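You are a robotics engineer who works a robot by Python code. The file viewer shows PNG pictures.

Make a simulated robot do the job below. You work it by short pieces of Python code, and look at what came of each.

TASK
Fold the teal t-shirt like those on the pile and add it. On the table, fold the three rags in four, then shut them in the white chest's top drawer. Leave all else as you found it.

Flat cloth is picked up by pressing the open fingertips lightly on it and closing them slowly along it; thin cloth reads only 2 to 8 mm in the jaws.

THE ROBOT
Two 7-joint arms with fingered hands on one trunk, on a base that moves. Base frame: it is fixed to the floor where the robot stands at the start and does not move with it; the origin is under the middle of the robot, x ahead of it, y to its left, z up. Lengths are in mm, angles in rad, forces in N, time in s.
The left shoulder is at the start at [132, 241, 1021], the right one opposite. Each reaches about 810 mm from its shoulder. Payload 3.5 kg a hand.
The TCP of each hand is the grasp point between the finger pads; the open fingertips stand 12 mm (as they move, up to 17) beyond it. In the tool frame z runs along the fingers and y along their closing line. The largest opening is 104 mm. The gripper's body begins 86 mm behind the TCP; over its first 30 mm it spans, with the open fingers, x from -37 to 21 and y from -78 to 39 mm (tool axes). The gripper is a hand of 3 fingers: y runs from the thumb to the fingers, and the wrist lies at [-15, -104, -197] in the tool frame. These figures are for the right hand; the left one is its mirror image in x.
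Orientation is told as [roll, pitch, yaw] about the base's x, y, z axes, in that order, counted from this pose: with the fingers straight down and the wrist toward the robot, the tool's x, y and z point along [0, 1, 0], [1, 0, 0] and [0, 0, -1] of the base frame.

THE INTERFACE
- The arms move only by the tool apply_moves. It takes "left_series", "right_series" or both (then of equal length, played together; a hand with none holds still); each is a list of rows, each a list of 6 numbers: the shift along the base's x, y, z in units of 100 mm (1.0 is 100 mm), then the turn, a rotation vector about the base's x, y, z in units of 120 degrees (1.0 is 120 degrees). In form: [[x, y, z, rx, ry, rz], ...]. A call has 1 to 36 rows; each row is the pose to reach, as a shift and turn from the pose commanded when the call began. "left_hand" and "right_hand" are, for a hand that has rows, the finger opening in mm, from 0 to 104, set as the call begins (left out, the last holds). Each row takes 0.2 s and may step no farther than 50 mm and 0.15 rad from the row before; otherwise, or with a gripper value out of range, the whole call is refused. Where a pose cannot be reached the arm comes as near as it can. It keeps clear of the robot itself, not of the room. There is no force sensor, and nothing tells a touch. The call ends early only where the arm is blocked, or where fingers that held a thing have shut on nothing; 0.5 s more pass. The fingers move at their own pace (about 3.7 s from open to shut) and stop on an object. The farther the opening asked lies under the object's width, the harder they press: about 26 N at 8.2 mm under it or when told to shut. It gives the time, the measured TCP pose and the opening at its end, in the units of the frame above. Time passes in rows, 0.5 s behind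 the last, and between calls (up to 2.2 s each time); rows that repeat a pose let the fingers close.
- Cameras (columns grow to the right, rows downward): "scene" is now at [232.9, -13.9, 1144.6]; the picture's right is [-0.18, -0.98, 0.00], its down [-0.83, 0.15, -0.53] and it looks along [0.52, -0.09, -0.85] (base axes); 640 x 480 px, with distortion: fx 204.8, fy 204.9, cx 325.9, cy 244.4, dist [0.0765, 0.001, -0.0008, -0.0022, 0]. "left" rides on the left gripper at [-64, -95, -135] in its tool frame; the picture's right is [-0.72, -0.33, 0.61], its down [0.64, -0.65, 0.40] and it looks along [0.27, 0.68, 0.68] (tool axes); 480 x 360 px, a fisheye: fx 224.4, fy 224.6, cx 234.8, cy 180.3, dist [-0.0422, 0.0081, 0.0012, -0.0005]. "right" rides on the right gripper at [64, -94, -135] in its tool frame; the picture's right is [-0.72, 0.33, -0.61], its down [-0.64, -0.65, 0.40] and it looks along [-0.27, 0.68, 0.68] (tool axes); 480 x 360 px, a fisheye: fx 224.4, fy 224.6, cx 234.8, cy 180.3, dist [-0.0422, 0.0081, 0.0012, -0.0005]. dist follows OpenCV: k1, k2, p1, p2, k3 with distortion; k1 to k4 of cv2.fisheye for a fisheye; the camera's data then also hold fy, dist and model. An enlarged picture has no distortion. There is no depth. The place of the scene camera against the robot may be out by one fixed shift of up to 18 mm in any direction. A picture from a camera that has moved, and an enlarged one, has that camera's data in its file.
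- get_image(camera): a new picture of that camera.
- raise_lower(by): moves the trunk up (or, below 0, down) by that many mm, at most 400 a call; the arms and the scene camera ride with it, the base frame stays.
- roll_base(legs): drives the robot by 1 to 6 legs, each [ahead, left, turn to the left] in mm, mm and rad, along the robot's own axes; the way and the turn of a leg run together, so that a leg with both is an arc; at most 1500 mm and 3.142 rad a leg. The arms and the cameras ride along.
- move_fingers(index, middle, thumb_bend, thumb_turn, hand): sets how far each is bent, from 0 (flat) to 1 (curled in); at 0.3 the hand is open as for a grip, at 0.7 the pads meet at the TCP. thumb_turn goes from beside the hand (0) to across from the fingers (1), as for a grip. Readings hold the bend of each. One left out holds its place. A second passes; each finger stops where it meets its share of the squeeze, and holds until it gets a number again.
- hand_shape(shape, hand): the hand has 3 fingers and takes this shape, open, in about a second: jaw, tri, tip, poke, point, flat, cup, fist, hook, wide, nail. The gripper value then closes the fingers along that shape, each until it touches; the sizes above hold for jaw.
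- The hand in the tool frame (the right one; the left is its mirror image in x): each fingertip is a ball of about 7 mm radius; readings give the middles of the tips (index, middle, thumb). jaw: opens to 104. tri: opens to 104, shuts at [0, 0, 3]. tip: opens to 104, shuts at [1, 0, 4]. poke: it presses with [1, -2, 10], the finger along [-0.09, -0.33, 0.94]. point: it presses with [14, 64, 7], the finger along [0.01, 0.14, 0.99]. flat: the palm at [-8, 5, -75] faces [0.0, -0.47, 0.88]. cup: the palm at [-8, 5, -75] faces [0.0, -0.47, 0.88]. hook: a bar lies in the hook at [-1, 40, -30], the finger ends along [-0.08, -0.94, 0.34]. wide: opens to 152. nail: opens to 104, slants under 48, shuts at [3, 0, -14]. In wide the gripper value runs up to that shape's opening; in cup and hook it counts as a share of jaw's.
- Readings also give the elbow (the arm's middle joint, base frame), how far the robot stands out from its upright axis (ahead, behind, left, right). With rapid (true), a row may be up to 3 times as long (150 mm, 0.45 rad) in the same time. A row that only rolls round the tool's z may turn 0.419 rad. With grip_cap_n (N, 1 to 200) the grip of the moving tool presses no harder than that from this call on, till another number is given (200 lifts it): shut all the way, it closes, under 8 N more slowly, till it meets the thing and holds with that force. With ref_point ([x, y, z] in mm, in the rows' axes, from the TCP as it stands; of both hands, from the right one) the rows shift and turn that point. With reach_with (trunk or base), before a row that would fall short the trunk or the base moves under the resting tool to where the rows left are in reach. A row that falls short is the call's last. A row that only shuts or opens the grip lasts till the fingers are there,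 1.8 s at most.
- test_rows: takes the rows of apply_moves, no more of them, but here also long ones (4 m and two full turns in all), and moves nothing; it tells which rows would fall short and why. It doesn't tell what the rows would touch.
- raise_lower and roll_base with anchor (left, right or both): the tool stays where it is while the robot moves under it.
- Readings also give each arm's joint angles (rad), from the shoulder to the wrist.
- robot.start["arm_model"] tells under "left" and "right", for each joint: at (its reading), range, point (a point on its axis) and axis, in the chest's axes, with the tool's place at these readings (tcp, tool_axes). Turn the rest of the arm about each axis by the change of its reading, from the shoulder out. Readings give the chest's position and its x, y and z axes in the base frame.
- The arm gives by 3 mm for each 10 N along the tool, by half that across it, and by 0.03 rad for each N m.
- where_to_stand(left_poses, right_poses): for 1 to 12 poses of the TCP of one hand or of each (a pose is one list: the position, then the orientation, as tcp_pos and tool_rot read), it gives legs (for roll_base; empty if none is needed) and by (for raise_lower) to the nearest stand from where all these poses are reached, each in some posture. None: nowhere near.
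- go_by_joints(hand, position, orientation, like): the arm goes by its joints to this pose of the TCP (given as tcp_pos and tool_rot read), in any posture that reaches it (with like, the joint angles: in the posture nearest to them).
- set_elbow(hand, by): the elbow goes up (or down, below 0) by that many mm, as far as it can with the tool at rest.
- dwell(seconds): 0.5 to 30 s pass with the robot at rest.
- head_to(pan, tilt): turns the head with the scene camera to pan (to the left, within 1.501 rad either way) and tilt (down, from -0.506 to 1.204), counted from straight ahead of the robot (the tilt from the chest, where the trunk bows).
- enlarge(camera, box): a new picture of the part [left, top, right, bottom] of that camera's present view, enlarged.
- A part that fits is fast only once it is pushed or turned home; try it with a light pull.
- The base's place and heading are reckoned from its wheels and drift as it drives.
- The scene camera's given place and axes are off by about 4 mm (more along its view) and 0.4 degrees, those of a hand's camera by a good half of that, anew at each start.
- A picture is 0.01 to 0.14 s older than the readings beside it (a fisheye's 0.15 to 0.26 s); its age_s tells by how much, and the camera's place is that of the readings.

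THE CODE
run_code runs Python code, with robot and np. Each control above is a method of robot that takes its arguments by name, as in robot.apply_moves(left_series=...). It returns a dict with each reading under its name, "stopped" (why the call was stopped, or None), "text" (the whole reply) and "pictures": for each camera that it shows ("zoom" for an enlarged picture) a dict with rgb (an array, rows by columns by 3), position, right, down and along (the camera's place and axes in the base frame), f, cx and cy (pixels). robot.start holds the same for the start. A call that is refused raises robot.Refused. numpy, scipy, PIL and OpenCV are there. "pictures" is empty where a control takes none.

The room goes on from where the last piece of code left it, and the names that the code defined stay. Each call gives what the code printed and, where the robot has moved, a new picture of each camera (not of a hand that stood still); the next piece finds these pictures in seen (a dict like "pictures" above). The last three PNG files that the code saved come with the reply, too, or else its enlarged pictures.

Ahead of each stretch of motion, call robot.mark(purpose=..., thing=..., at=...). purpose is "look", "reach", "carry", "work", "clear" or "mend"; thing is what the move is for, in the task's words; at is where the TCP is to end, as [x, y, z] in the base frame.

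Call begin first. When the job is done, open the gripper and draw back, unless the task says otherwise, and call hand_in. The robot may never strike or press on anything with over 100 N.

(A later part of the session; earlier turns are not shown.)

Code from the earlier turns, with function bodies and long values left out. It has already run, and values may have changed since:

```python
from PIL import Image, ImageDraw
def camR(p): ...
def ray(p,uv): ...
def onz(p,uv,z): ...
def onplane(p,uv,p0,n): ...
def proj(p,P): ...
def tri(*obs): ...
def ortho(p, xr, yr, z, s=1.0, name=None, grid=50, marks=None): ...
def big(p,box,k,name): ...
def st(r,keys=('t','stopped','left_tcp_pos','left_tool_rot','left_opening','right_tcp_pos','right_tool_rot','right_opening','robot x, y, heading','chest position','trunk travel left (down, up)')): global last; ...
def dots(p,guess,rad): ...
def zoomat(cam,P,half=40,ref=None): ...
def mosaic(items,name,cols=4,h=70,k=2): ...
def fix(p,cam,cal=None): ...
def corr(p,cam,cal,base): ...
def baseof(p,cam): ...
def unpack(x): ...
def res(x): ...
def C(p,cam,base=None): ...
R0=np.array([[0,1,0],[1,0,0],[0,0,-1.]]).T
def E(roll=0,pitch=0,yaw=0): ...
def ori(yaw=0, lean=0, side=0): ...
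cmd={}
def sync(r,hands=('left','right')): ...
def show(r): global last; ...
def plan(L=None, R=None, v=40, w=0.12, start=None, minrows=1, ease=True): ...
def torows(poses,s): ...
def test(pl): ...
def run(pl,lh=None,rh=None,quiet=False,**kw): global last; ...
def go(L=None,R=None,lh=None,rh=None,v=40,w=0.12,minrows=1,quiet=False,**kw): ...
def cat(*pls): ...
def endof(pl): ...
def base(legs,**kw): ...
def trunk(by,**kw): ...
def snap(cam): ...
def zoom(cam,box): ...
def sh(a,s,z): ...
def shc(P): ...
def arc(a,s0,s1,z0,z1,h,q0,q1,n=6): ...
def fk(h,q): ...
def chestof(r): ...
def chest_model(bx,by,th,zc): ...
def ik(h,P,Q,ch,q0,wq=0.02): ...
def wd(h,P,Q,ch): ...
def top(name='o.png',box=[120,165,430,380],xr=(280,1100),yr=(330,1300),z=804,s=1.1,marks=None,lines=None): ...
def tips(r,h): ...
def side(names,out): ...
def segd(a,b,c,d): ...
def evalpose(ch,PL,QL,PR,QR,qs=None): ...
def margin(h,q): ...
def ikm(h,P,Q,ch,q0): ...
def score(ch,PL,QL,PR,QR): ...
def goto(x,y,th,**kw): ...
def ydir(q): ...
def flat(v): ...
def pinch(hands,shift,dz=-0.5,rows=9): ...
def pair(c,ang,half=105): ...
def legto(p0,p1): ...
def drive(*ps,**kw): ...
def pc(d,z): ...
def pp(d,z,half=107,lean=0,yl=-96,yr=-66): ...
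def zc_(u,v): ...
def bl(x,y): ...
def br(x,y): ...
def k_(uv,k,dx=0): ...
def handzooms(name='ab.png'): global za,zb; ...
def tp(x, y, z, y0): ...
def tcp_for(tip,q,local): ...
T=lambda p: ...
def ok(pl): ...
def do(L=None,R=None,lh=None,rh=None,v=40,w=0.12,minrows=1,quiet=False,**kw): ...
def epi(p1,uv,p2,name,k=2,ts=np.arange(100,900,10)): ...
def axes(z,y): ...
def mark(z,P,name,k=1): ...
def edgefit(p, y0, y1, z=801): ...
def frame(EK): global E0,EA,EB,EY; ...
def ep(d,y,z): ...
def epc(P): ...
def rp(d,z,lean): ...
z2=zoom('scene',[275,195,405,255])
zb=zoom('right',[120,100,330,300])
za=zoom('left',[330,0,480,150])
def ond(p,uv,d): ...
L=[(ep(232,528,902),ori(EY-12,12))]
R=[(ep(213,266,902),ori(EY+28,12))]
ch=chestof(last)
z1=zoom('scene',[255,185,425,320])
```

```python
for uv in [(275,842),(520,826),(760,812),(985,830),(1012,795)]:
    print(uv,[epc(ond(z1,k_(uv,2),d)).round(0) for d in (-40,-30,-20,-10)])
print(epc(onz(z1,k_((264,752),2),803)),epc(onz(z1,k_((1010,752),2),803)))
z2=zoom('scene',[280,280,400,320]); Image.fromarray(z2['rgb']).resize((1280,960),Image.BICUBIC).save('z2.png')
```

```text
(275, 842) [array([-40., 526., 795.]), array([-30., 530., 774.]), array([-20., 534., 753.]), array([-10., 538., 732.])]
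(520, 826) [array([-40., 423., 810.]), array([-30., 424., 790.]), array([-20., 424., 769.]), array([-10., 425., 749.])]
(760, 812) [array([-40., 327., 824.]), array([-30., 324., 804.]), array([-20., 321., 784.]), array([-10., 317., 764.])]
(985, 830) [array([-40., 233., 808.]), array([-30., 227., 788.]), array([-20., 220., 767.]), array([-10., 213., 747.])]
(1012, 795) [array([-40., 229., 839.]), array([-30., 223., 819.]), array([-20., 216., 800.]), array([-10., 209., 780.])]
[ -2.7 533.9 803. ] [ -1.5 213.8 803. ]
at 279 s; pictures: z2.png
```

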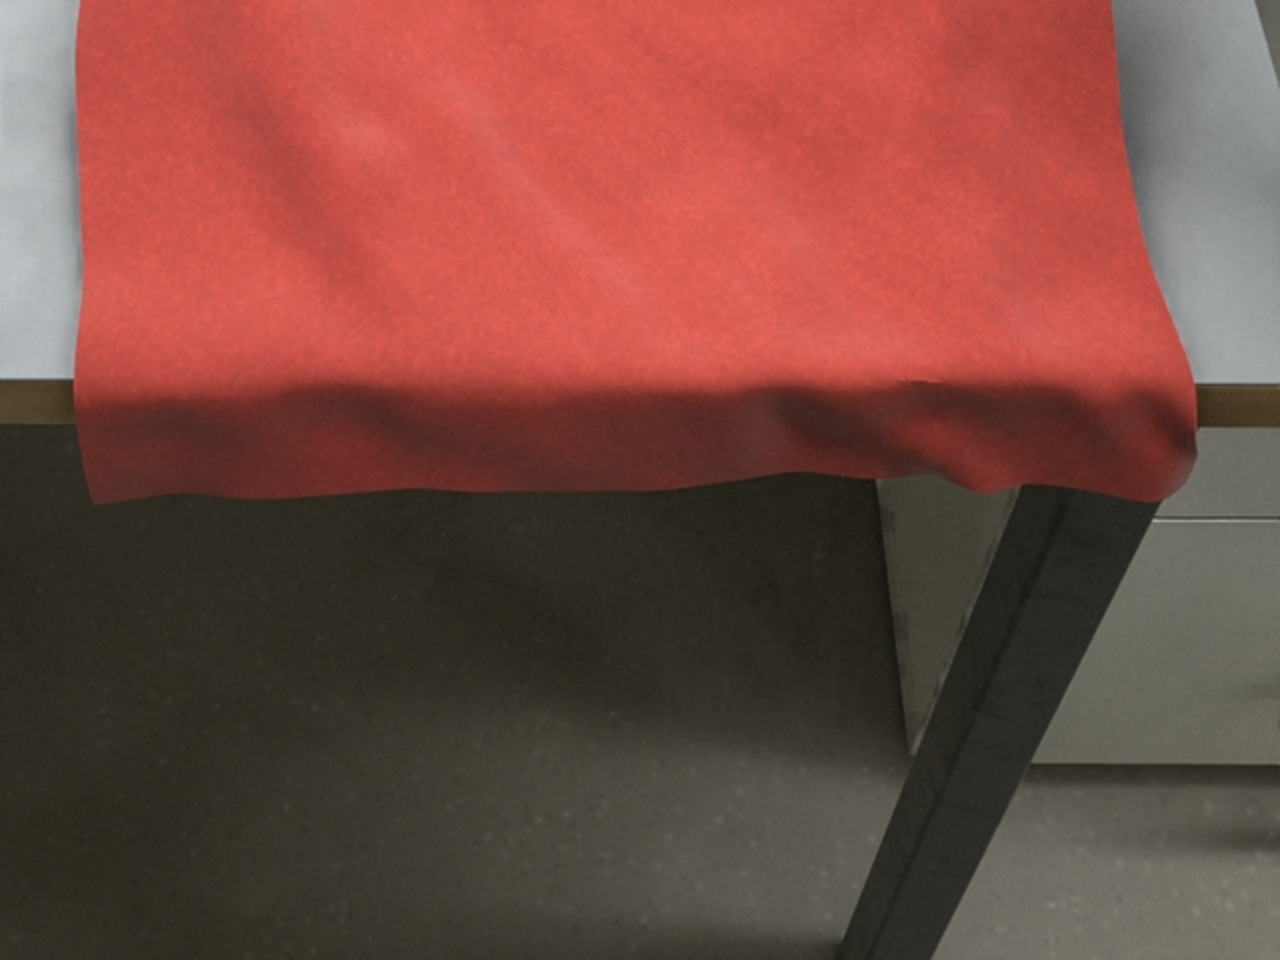

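```python
L=[(ep(238,528,926),ori(EY-12,12)),(ep(180,526,932),ori(EY-12,16)),(ep(110,524,930),ori(EY-12,24))]
R=[(ep(217,266,924),ori(EY+28,12)),(ep(170,264,922),ori(EY+24,16)),(ep(112,262,916),ori(EY+20,24))]
robot.mark(purpose='work',thing='red rag',at=[float(x) for x in R[-1][0]])
r=do(L=L,R=R,v=[12,22,25])
z1=zoom('scene',[255,185,425,320]); Image.fromarray(z1['rgb']).resize((1280,960),Image.BICUBIC).save('z1.png')
```

```text
t 281.3 stopped None base [-133.6, 437.9, -0.066] chest [-96.0, 435.6, 1240.6] out [620.0, 240.0, 470.0, 470.0]
  left: [449.1, 515.5, 930.3] rot [ -0.1 -24.  -15.8] open 0.0 err [0.9 0.2 0.3] elbow [137.0, 816.0, 1059.0] q [0.86, 0.62, -1.1, 1.84, 0.07, -0.99, 1.06]
  right: [433.0, 253.9, 915.7] rot [ -0.1 -24.1  16.3] open 2.2 err [ 0.6  0.1 -0.3] elbow [39.0, 34.0, 1018.0] q [0.59, 0.59, -0.71, 1.81, -2.86, 0.8, -2.6]
at 281 s; pictures: scene, right, left, z1.png
```

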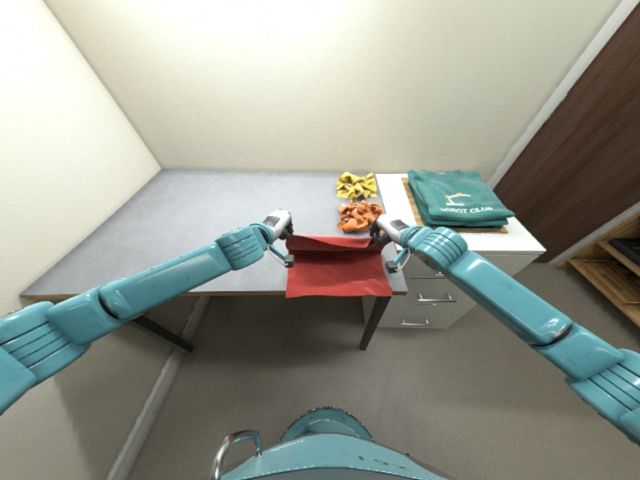

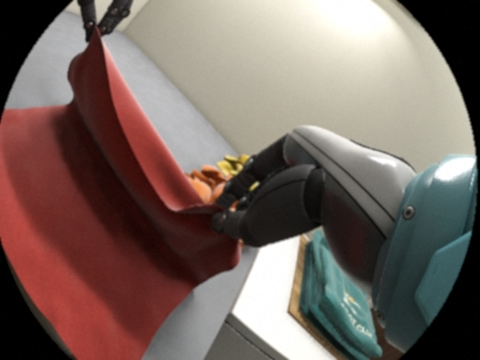

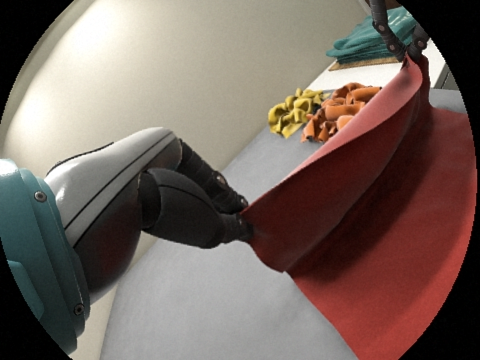

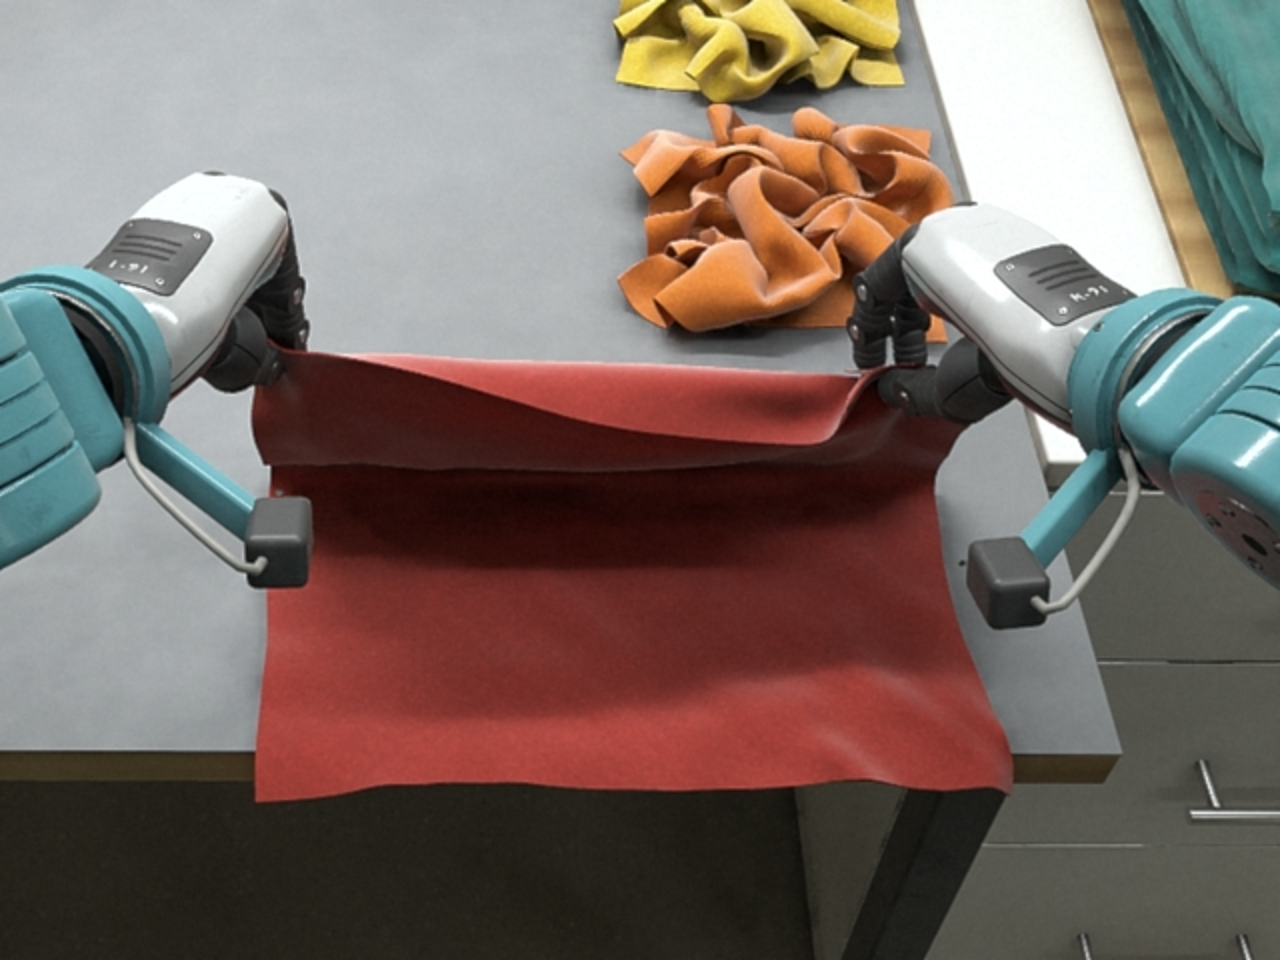

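```python
for uv in [(257,802),(520,783),(700,790),(1005,795)]:
    print(uv,[epc(ond(z1,k_(uv,2),d)).round(0) for d in (-30,-25,-20,-15)])
za=zoom('left',[365,20,465,120]); Image.fromarray(za['rgb']).resize((720,720),Image.BICUBIC).save('a.png')
zb=zoom('right',[150,170,290,310]); Image.fromarray(zb['rgb']).resize((720,720),Image.BICUBIC).save('b.png'); side(['a.png','b.png'],'ab.png')
z2=zoom('scene',[350,215,410,260]); Image.fromarray(z2['rgb']).resize((1280,960),Image.BICUBIC).save('z2.png')
```

```text
(257, 802) [array([-30., 532., 812.]), array([-25., 534., 802.]), array([-20., 536., 792.]), array([-15., 538., 782.])]
(520, 783) [array([-30., 423., 829.]), array([-25., 423., 820.]), array([-20., 424., 810.]), array([-15., 424., 800.])]
(700, 790) [array([-30., 350., 824.]), array([-25., 349., 814.]), array([-20., 348., 804.]), array([-15., 347., 795.])]
(1005, 795) [array([-30., 226., 820.]), array([-25., 222., 811.]), array([-20., 219., 801.]), array([-15., 216., 791.])]
at 282 s; pictures: ab.png, z2.png
```

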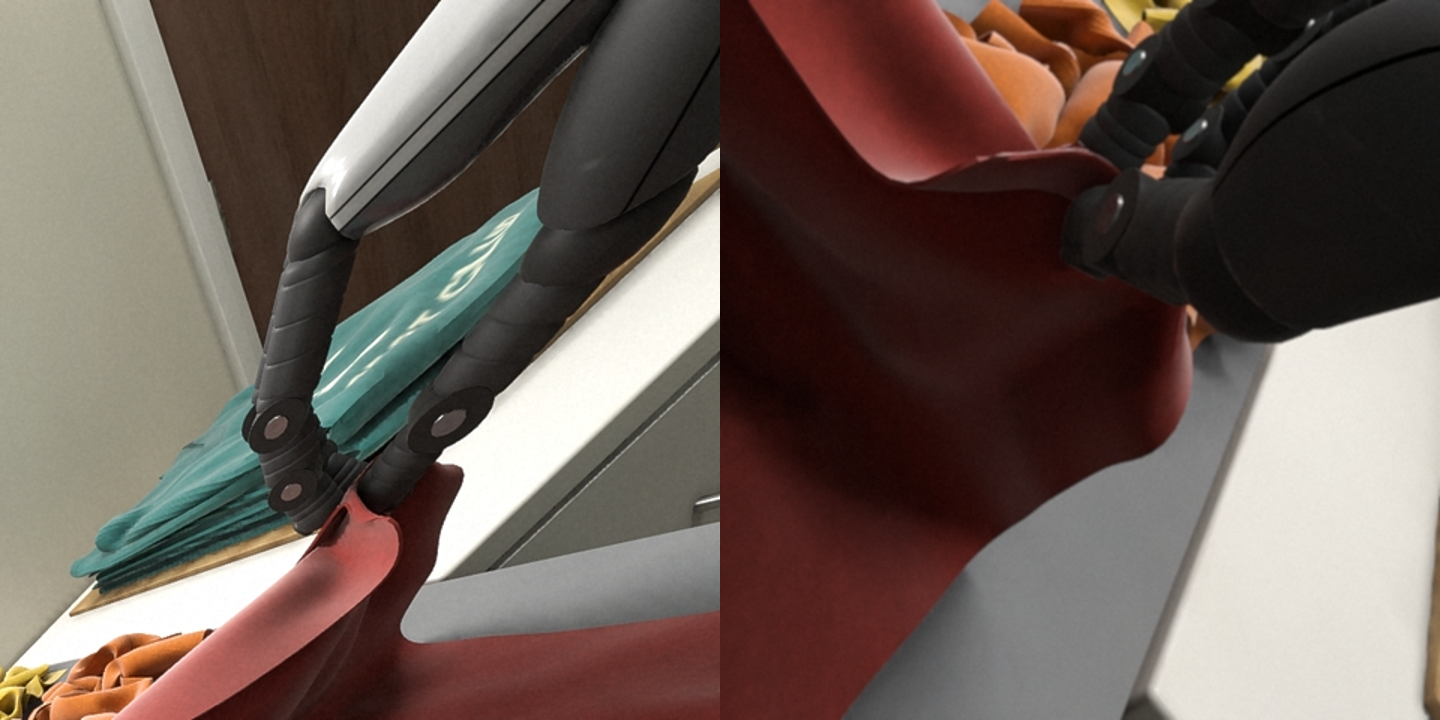

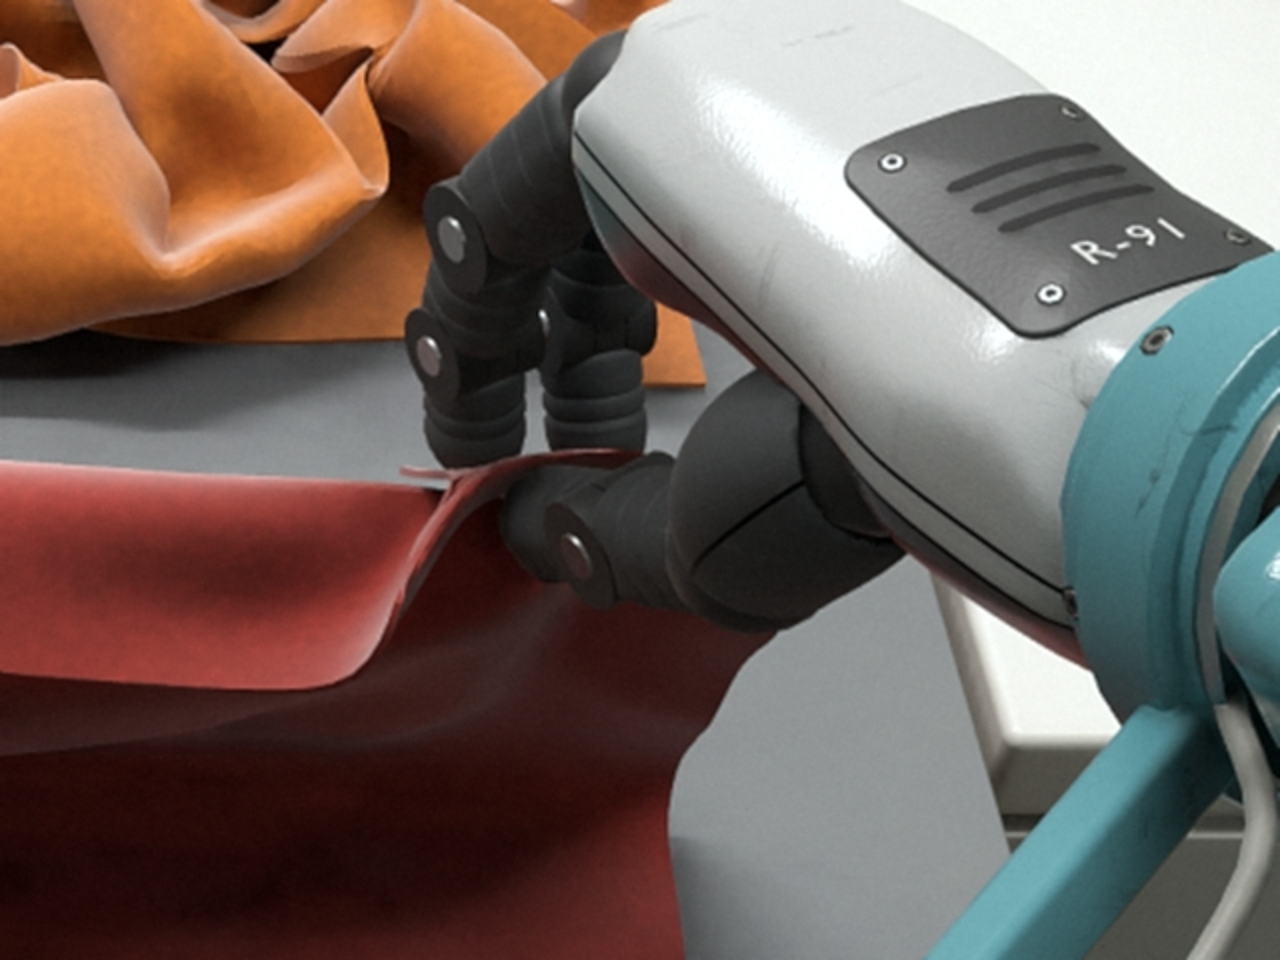

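```python
L=[(ep(55,522,902),ori(EY-12,32)),(ep(8,520,858),ori(EY-12,40)),(ep(-9,519,822),ori(EY-12,45))]
R=[(ep(62,259,892),ori(EY+28,30)),(ep(22,256,855),ori(EY+37,35)),(ep(6,253,826),ori(EY+42,40))]
pl=plan(L,R,22,0.1); test(pl)
```

```text
8 rows: every row is in reach
left fingertips at the last pose, as now bent (base frame): [[332.0, 511.0, 820.0], [338.0, 525.0, 822.0], [330.0, 520.0, 818.0]]
right fingertips at the last pose, as now bent (base frame): [[332.0, 265.0, 832.0], [341.0, 249.0, 828.0], [326.0, 252.0, 822.0]]
at 282 s; pictures: scene
```

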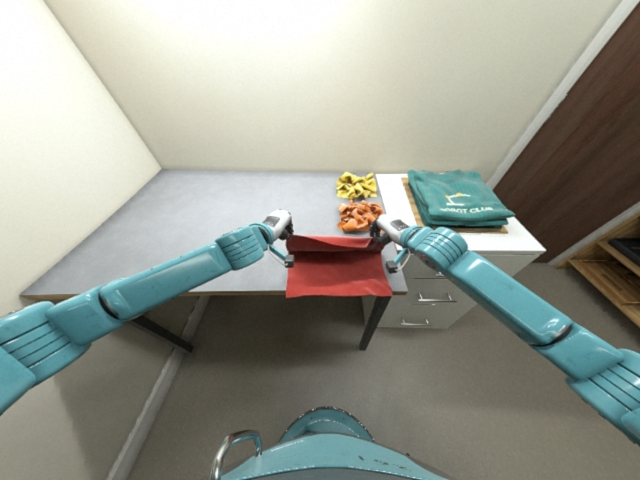

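```python
robot.mark(purpose='work',thing='red rag',at=[float(x) for x in R[-1][0]])
r=run(pl)
z1=zoom('scene',[265,225,415,325]); Image.fromarray(z1['rgb']).resize((1280,960),Image.BICUBIC).save('z1.png')
handzooms()
```

```text
t 283.8 stopped None base [-133.6, 438.0, -0.066] chest [-95.9, 436.0, 1240.4] out [500.0, 240.0, 460.0, 530.0]
  left: [329.5, 518.4, 821.5] rot [  0.1 -44.8 -16.1] open 0.0 err [ 0.3 -0.  -0.5] elbow [2.0, 823.0, 982.0] q [0.26, 0.61, -1.11, 1.79, -1.19, -0.82, 1.78]
  right: [326.6, 252.1, 825.9] rot [  0.3 -39.9  37.9] open 2.2 err [ 0.5  0.1 -0.1] elbow [-45.0, -17.0, 1027.0] q [0.29, 0.83, -0.85, 1.68, -2.84, -0.14, -2.74]
at 284 s; pictures: scene, right, left, z1.png, ab.png
```

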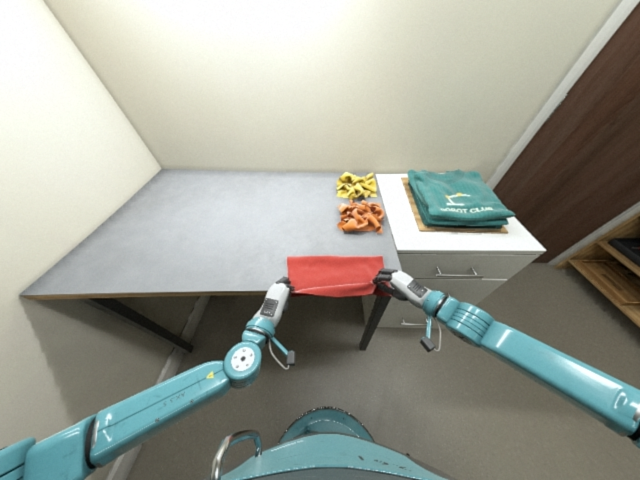

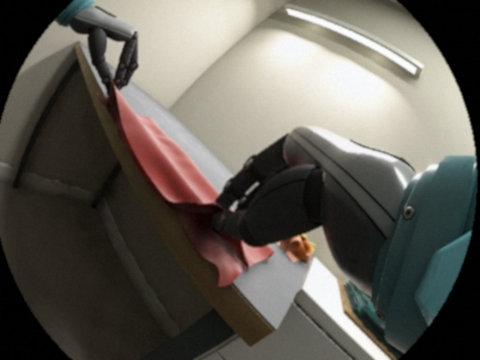

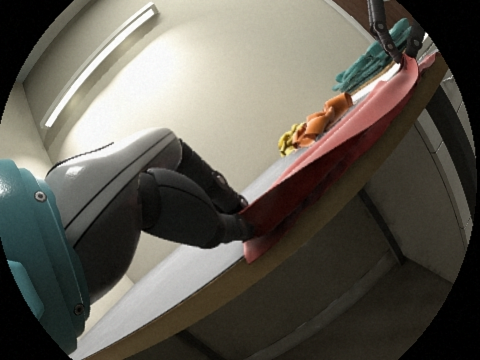

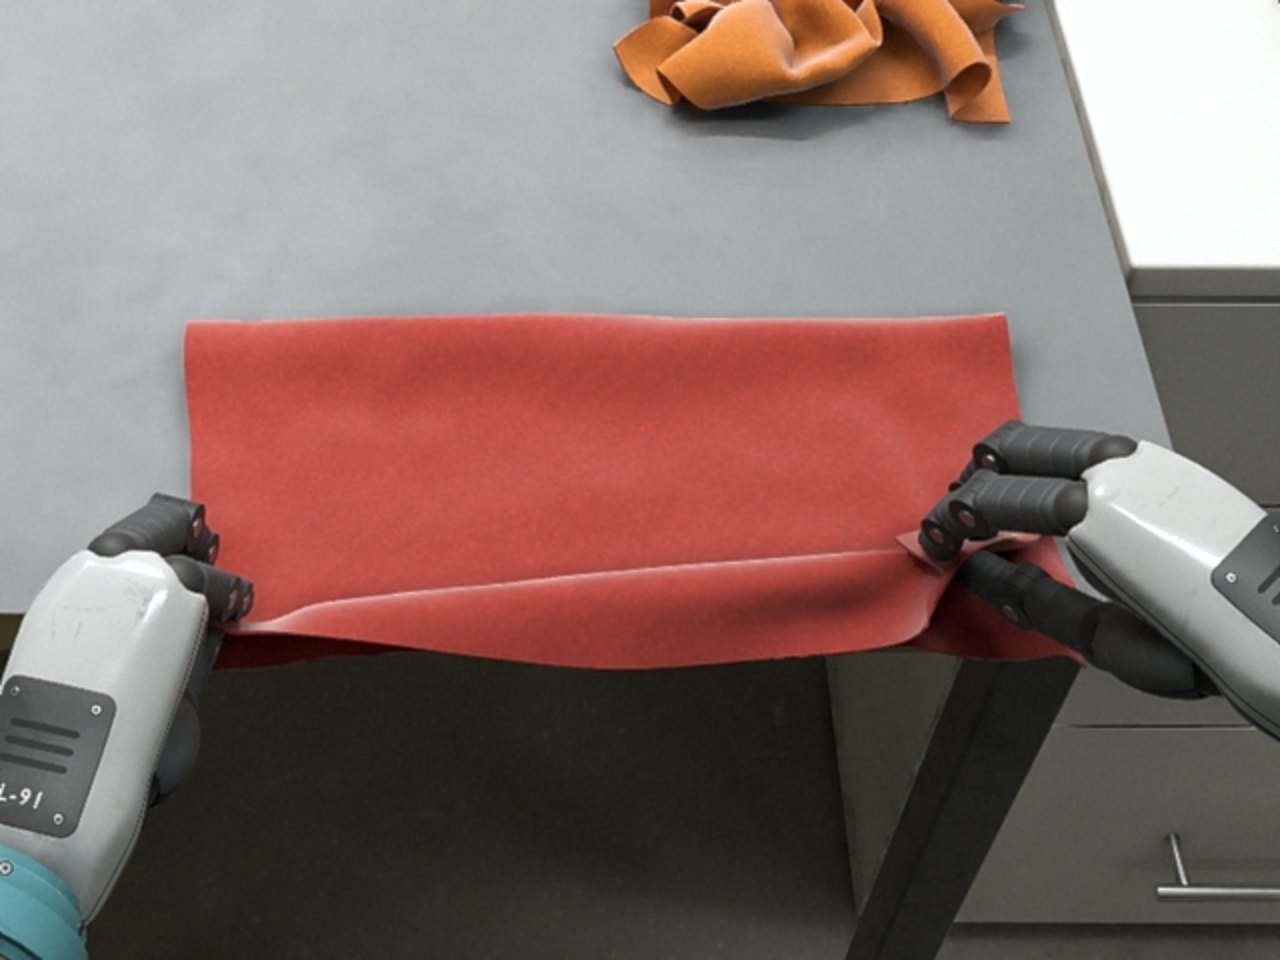

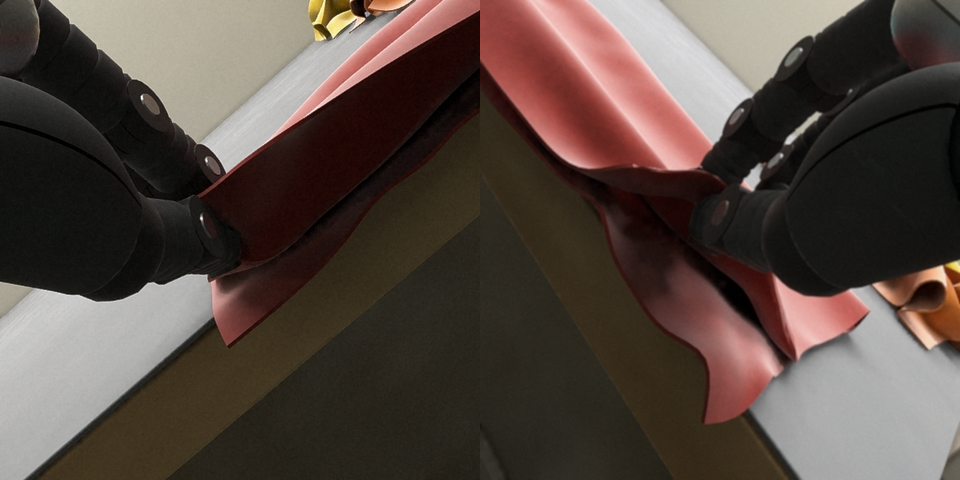

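```python
p,q=cmd['right']
zt=q.as_matrix()@R0@np.array([0,0,1.]); yt=ydir(q)
R=[(p+3*yt,q),(p+6*yt-6*zt,q),(p-45*zt+[0,0,0],q)]
robot.mark(purpose='clear',thing='red rag',at=[float(x) for x in R[-1][0]])
r=do(R=R,rh=36,v=[1,3,15])
z1=zoom('scene',[265,225,415,325]); Image.fromarray(z1['rgb']).resize((1280,960),Image.BICUBIC).save('z1.png')
handzooms()
```

```text
t 285.9 stopped None base [-133.6, 437.9, -0.066] chest [-95.9, 435.9, 1240.4] out [490.0, 240.0, 470.0, 550.0]
  left: [329.7, 518.6, 821.7] rot [  0.1 -44.8 -16.1] open 0.0 err [ 0.5  0.2 -0.3] elbow [3.0, 823.0, 982.0] q [0.26, 0.61, -1.11, 1.8, -1.18, -0.82, 1.78]
  right: [303.6, 234.2, 859.4] rot [  0.3 -39.8  37.9] open 37.1 err [ 0.3  0.  -1.1] elbow [-70.0, -41.0, 1050.0] q [0.18, 0.95, -0.74, 1.86, -2.8, -0.09, -2.73]
at 286 s; pictures: scene, right, z1.png, ab.png
```

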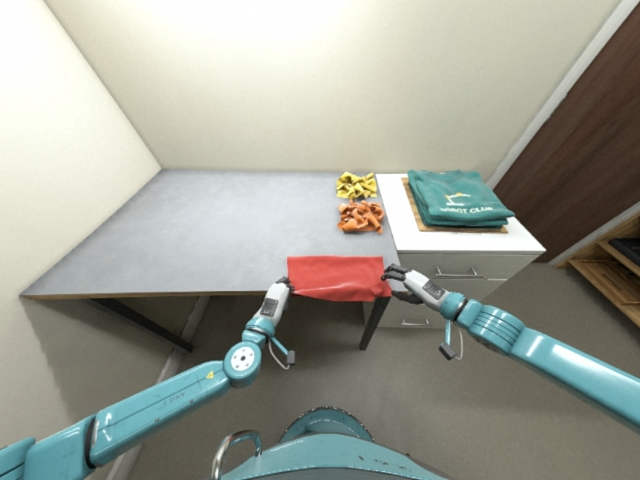

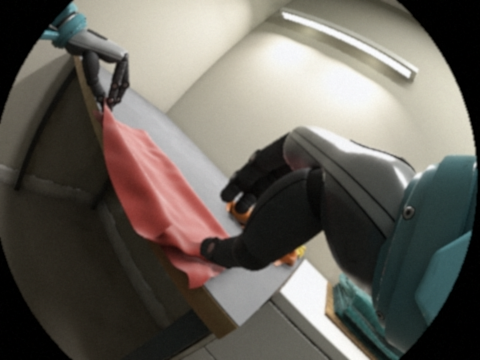

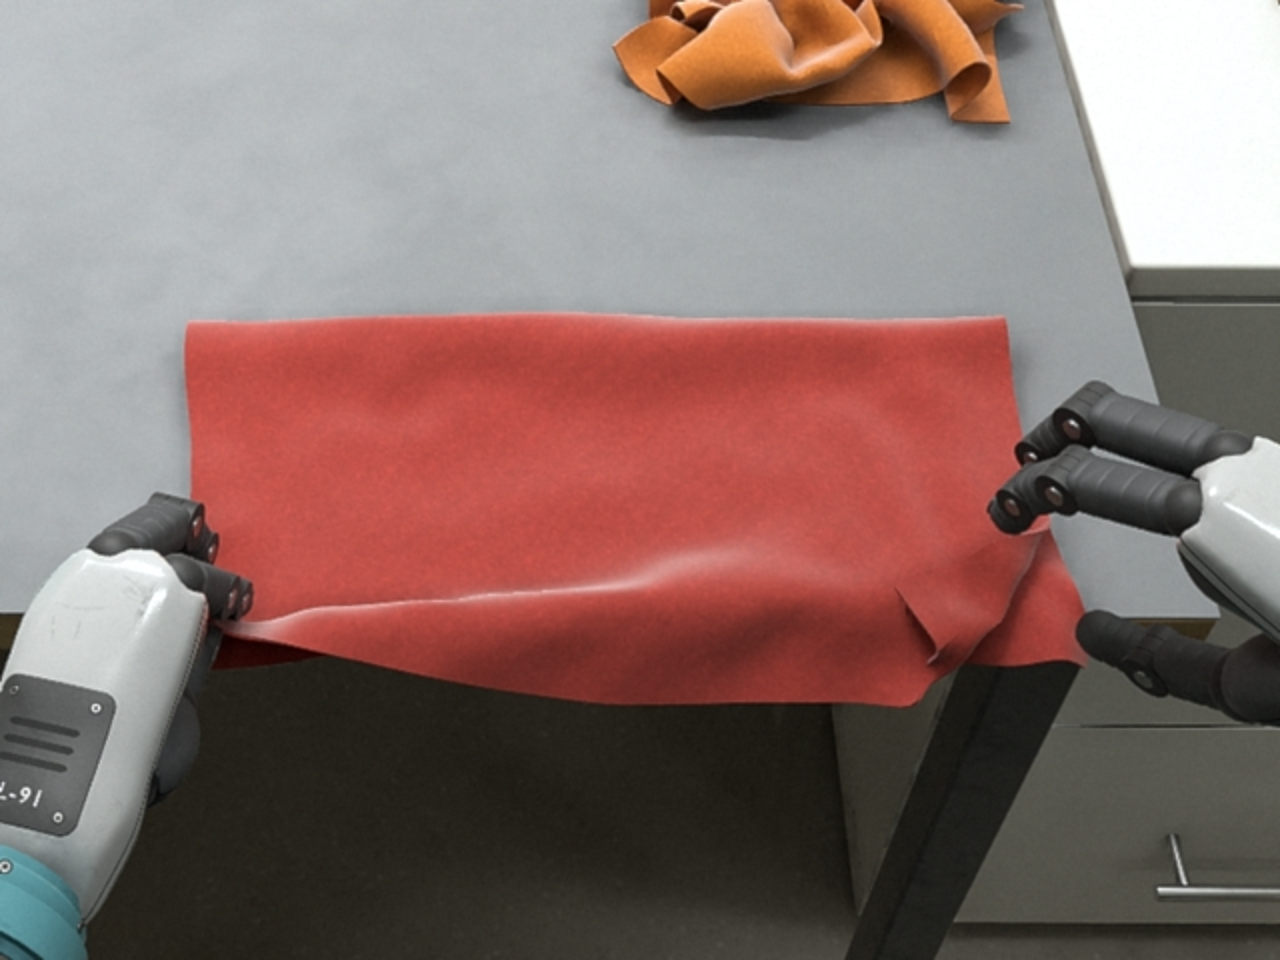

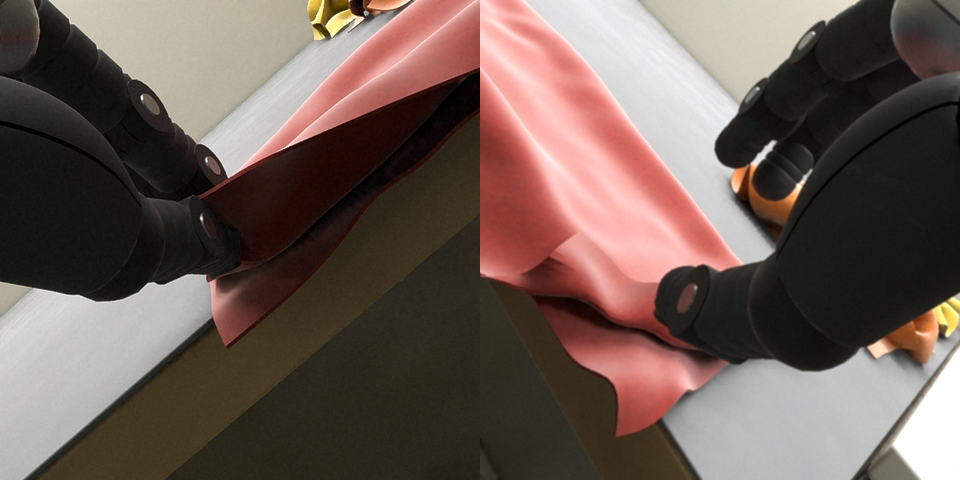

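```python
z2=zoom('scene',[355,265,403,305]); Image.fromarray(z2['rgb']).resize((1280,960),Image.BICUBIC).save('z2.png')
zb=zoom('right',[150,200,250,300]); Image.fromarray(zb['rgb']).resize((960,960),Image.BICUBIC).save('b.png')
za=zoom('left',[370,30,460,120]); Image.fromarray(za['rgb']).resize((960,960),Image.BICUBIC).save('a.png')
```

```text
at 286 s; pictures: z2.png, b.png, a.png
```

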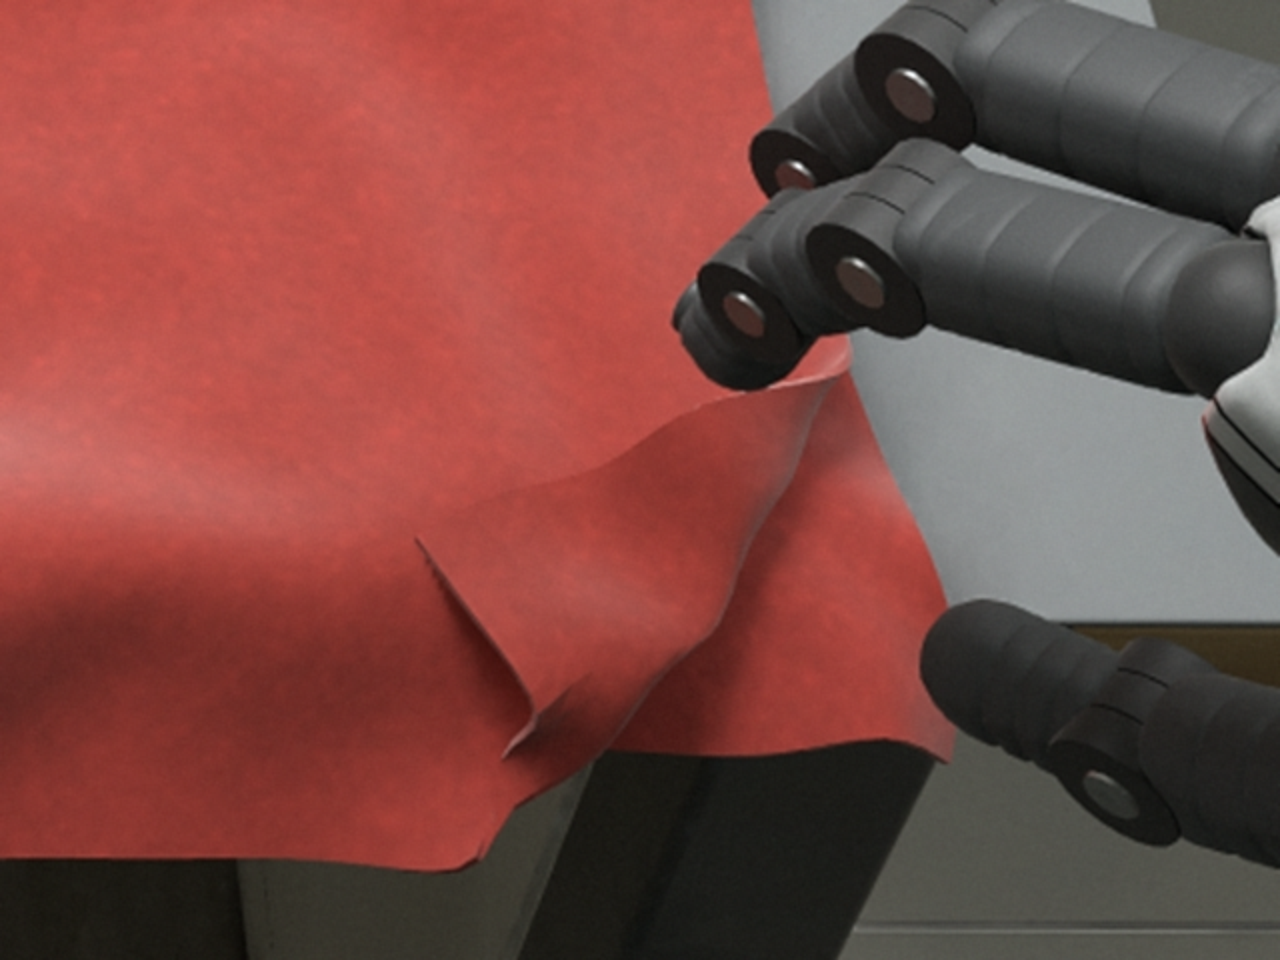

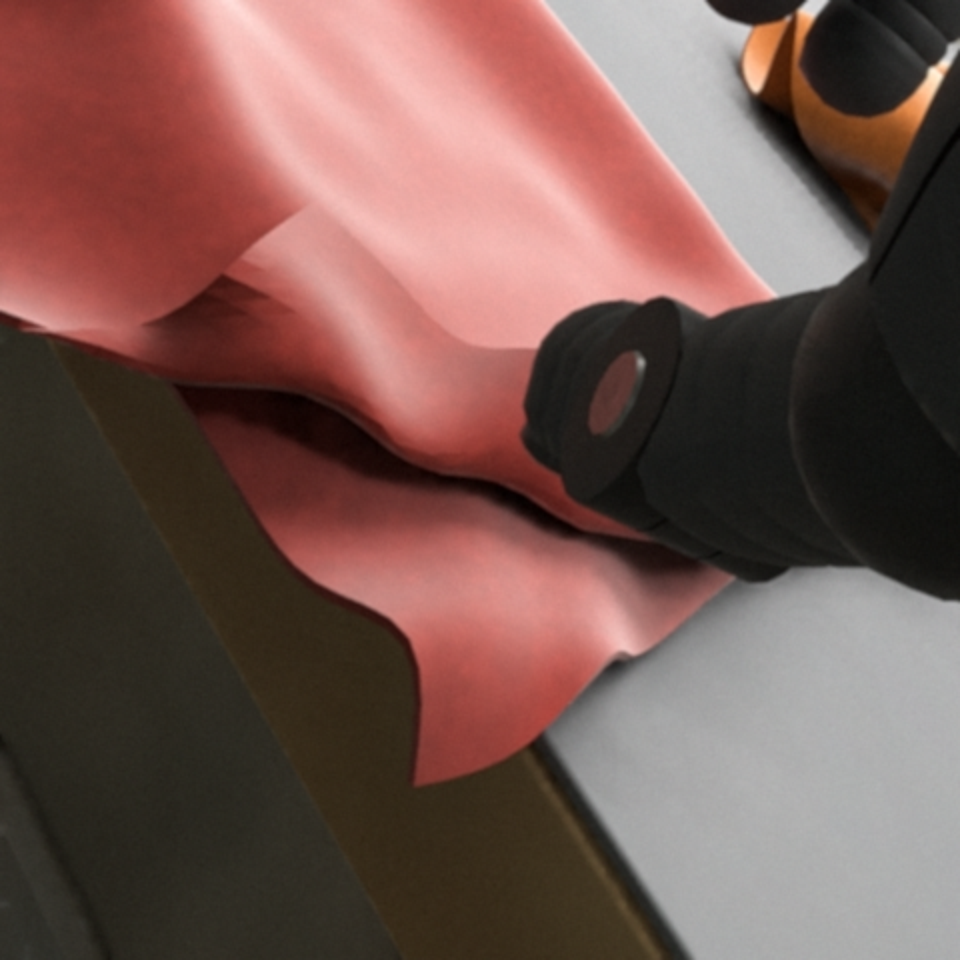

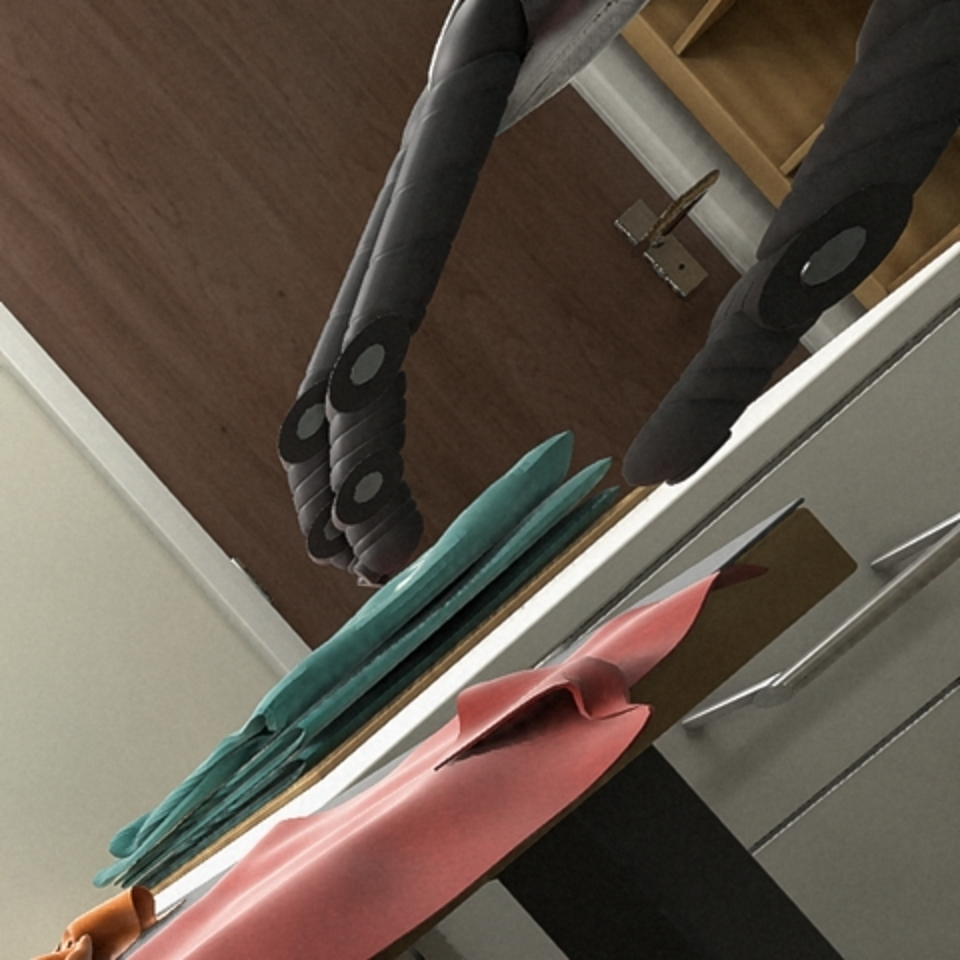

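```python
ka=960/za['rgb'].shape[1]; kb=960/zb['rgb'].shape[1]; print(ka,kb)
def T3(s=None,a=None,b=None):
    o=[]
    if s: o.append((z2,k_(s,2)))
    if a: o.append((za,k_(a,ka)))
    if b: o.append((zb,k_(b,kb)))
    X,res=tri(*o); print(epc(X).round(1),res.round(1)); return X
T3((417,538),(436,769),(312,205))
T3((535,715),(567,682),(222,272))
T3((505,755),(590,715),(145,325))
T3((480,862),(648,708),(20,325))
T3((948,762),(768,570),(415,785))
T3((848,368),(462,692))
for uv in [(710,635),(600,468),(740,560),(100,857)]: print(uv,epc(onz(z2,k_(uv,2),810)).round(0))
for uv in [(188,322),(1005,318),(600,315),(600,703),(215,668)]: print(uv,epc(onz(z1,k_(uv,2),810)).round(0),epc(onz(z1,k_(uv,2),790)).round(0))
```

```text
2.0 2.0
[  5.9 279.4 808. ] [1.5 1.3 0.5]
[-18.7 267.9 807.9] [1.6 1.2 0.8]
[-19.2 270.  797.2] [1.7 1.3 0.6]
[-30.8 274.4 792.6] [1.2 0.9 0.7]
[-18.9 213.3 795.7] [2.  1.3 1. ]
[ 28.5 224.6 816.7] [1.9 1.9]
(710, 635) [ -8. 246. 810.]
(600, 468) [ 16. 256. 810.]
(740, 560) [  3. 241. 810.]
(100, 857) [-38. 326. 810.]
(188, 322) [125. 549. 810.] [141. 554. 790.]
(1005, 318) [128. 221. 810.] [144. 214. 790.]
(600, 315) [129. 384. 810.] [145. 383. 790.]
(600, 703) [-39. 388. 810.] [-29. 387. 790.]
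(215, 668) [-26. 520. 810.] [-16. 524. 790.]
at 286 s; pictures: none, as the robot has not moved
```

```python
ft=np.array(last['right_fingertips']); print(ft); fm=ft[:2].mean(0)
q=ori(EY+42,-8)
W=[(-16,296,845),(-17,300,803),(-18,268,800),(-25,240,798),(-42,210,798),(-46,202,830)]
R=[(tcp_for(ep(*w),q,fm),q) for w in W]
pl=plan(None,R,[30,14,12,12,12,20],0.14); test(pl)
for w,(p,qq) in zip(W,R): print(w,[epc(p+qq.as_matrix()@R0@t).round(0) for t in ft])
```

```text
[[  5.5  25.6   5.7]
 [-10.8  24.9   4.3]
 [  0.  -26.4   2.9]]
19 rows: every row is in reach
right fingertips at the last pose, as now bent (base frame): [[266.0, 211.0, 831.0], [277.0, 198.0, 831.0], [230.0, 176.0, 839.0]]
(-16, 296, 845) [array([-21., 302., 844.]), array([-11., 290., 846.]), array([-56., 264., 854.])]
(-17, 300, 803) [array([-22., 306., 802.]), array([-12., 294., 804.]), array([-57., 268., 812.])]
(-18, 268, 800) [array([-23., 274., 799.]), array([-13., 262., 801.]), array([-58., 236., 809.])]
(-25, 240, 798) [array([-30., 246., 797.]), array([-20., 234., 799.]), array([-65., 208., 807.])]
(-42, 210, 798) [array([-47., 216., 797.]), array([-37., 204., 799.]), array([-82., 178., 807.])]
(-46, 202, 830) [array([-51., 208., 829.]), array([-41., 196., 831.]), array([-86., 170., 839.])]
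at 286 s; pictures: scene
```

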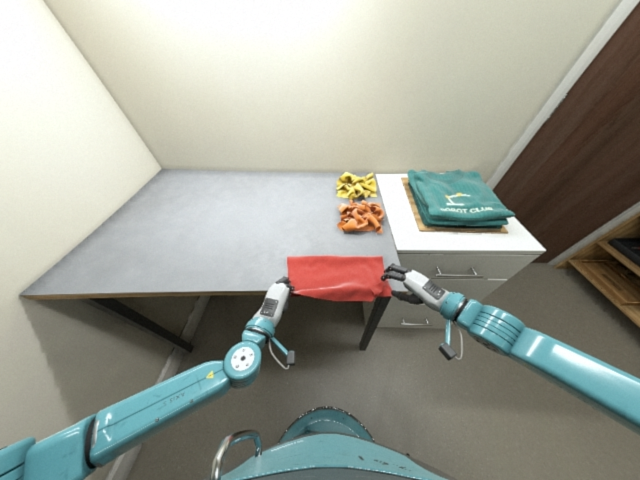

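```python
robot.mark(purpose='mend',thing='red rag',at=[float(x) for x in R[3][0]])
r=do(R=R[:4],v=[30,14,12,12],w=0.14)
z1=zoom('scene',[330,245,420,312]); Image.fromarray(z1['rgb']).save('z1.png')
zb=zoom('right',[150,145,300,295]); Image.fromarray(zb['rgb']).save('b.png')
za=zoom('left',[370,30,460,120]); Image.fromarray(za['rgb']).save('a.png'); side(['z1.png','a.png','b.png'],'ab.png')
```

```text
t 289.3 stopped None base [-133.6, 437.9, -0.066] chest [-96.2, 435.8, 1240.7] out [480.0, 240.0, 460.0, 530.0]
  left: [329.6, 518.3, 821.8] rot [  0.1 -44.8 -16.1] open 0.0 err [ 0.4 -0.1 -0.2] elbow [3.0, 823.0, 982.0] q [0.26, 0.61, -1.11, 1.79, -1.18, -0.82, 1.78]
  right: [273.7, 227.7, 806.6] rot [-0.1  8.  38. ] open 36.8 err [ 0.2 -0.5  0.1] elbow [33.0, -28.0, 1075.0] q [0.75, 0.87, -1.17, 1.9, -2.35, 0.93, -2.86]
at 290 s; pictures: scene, right, ab.png
```

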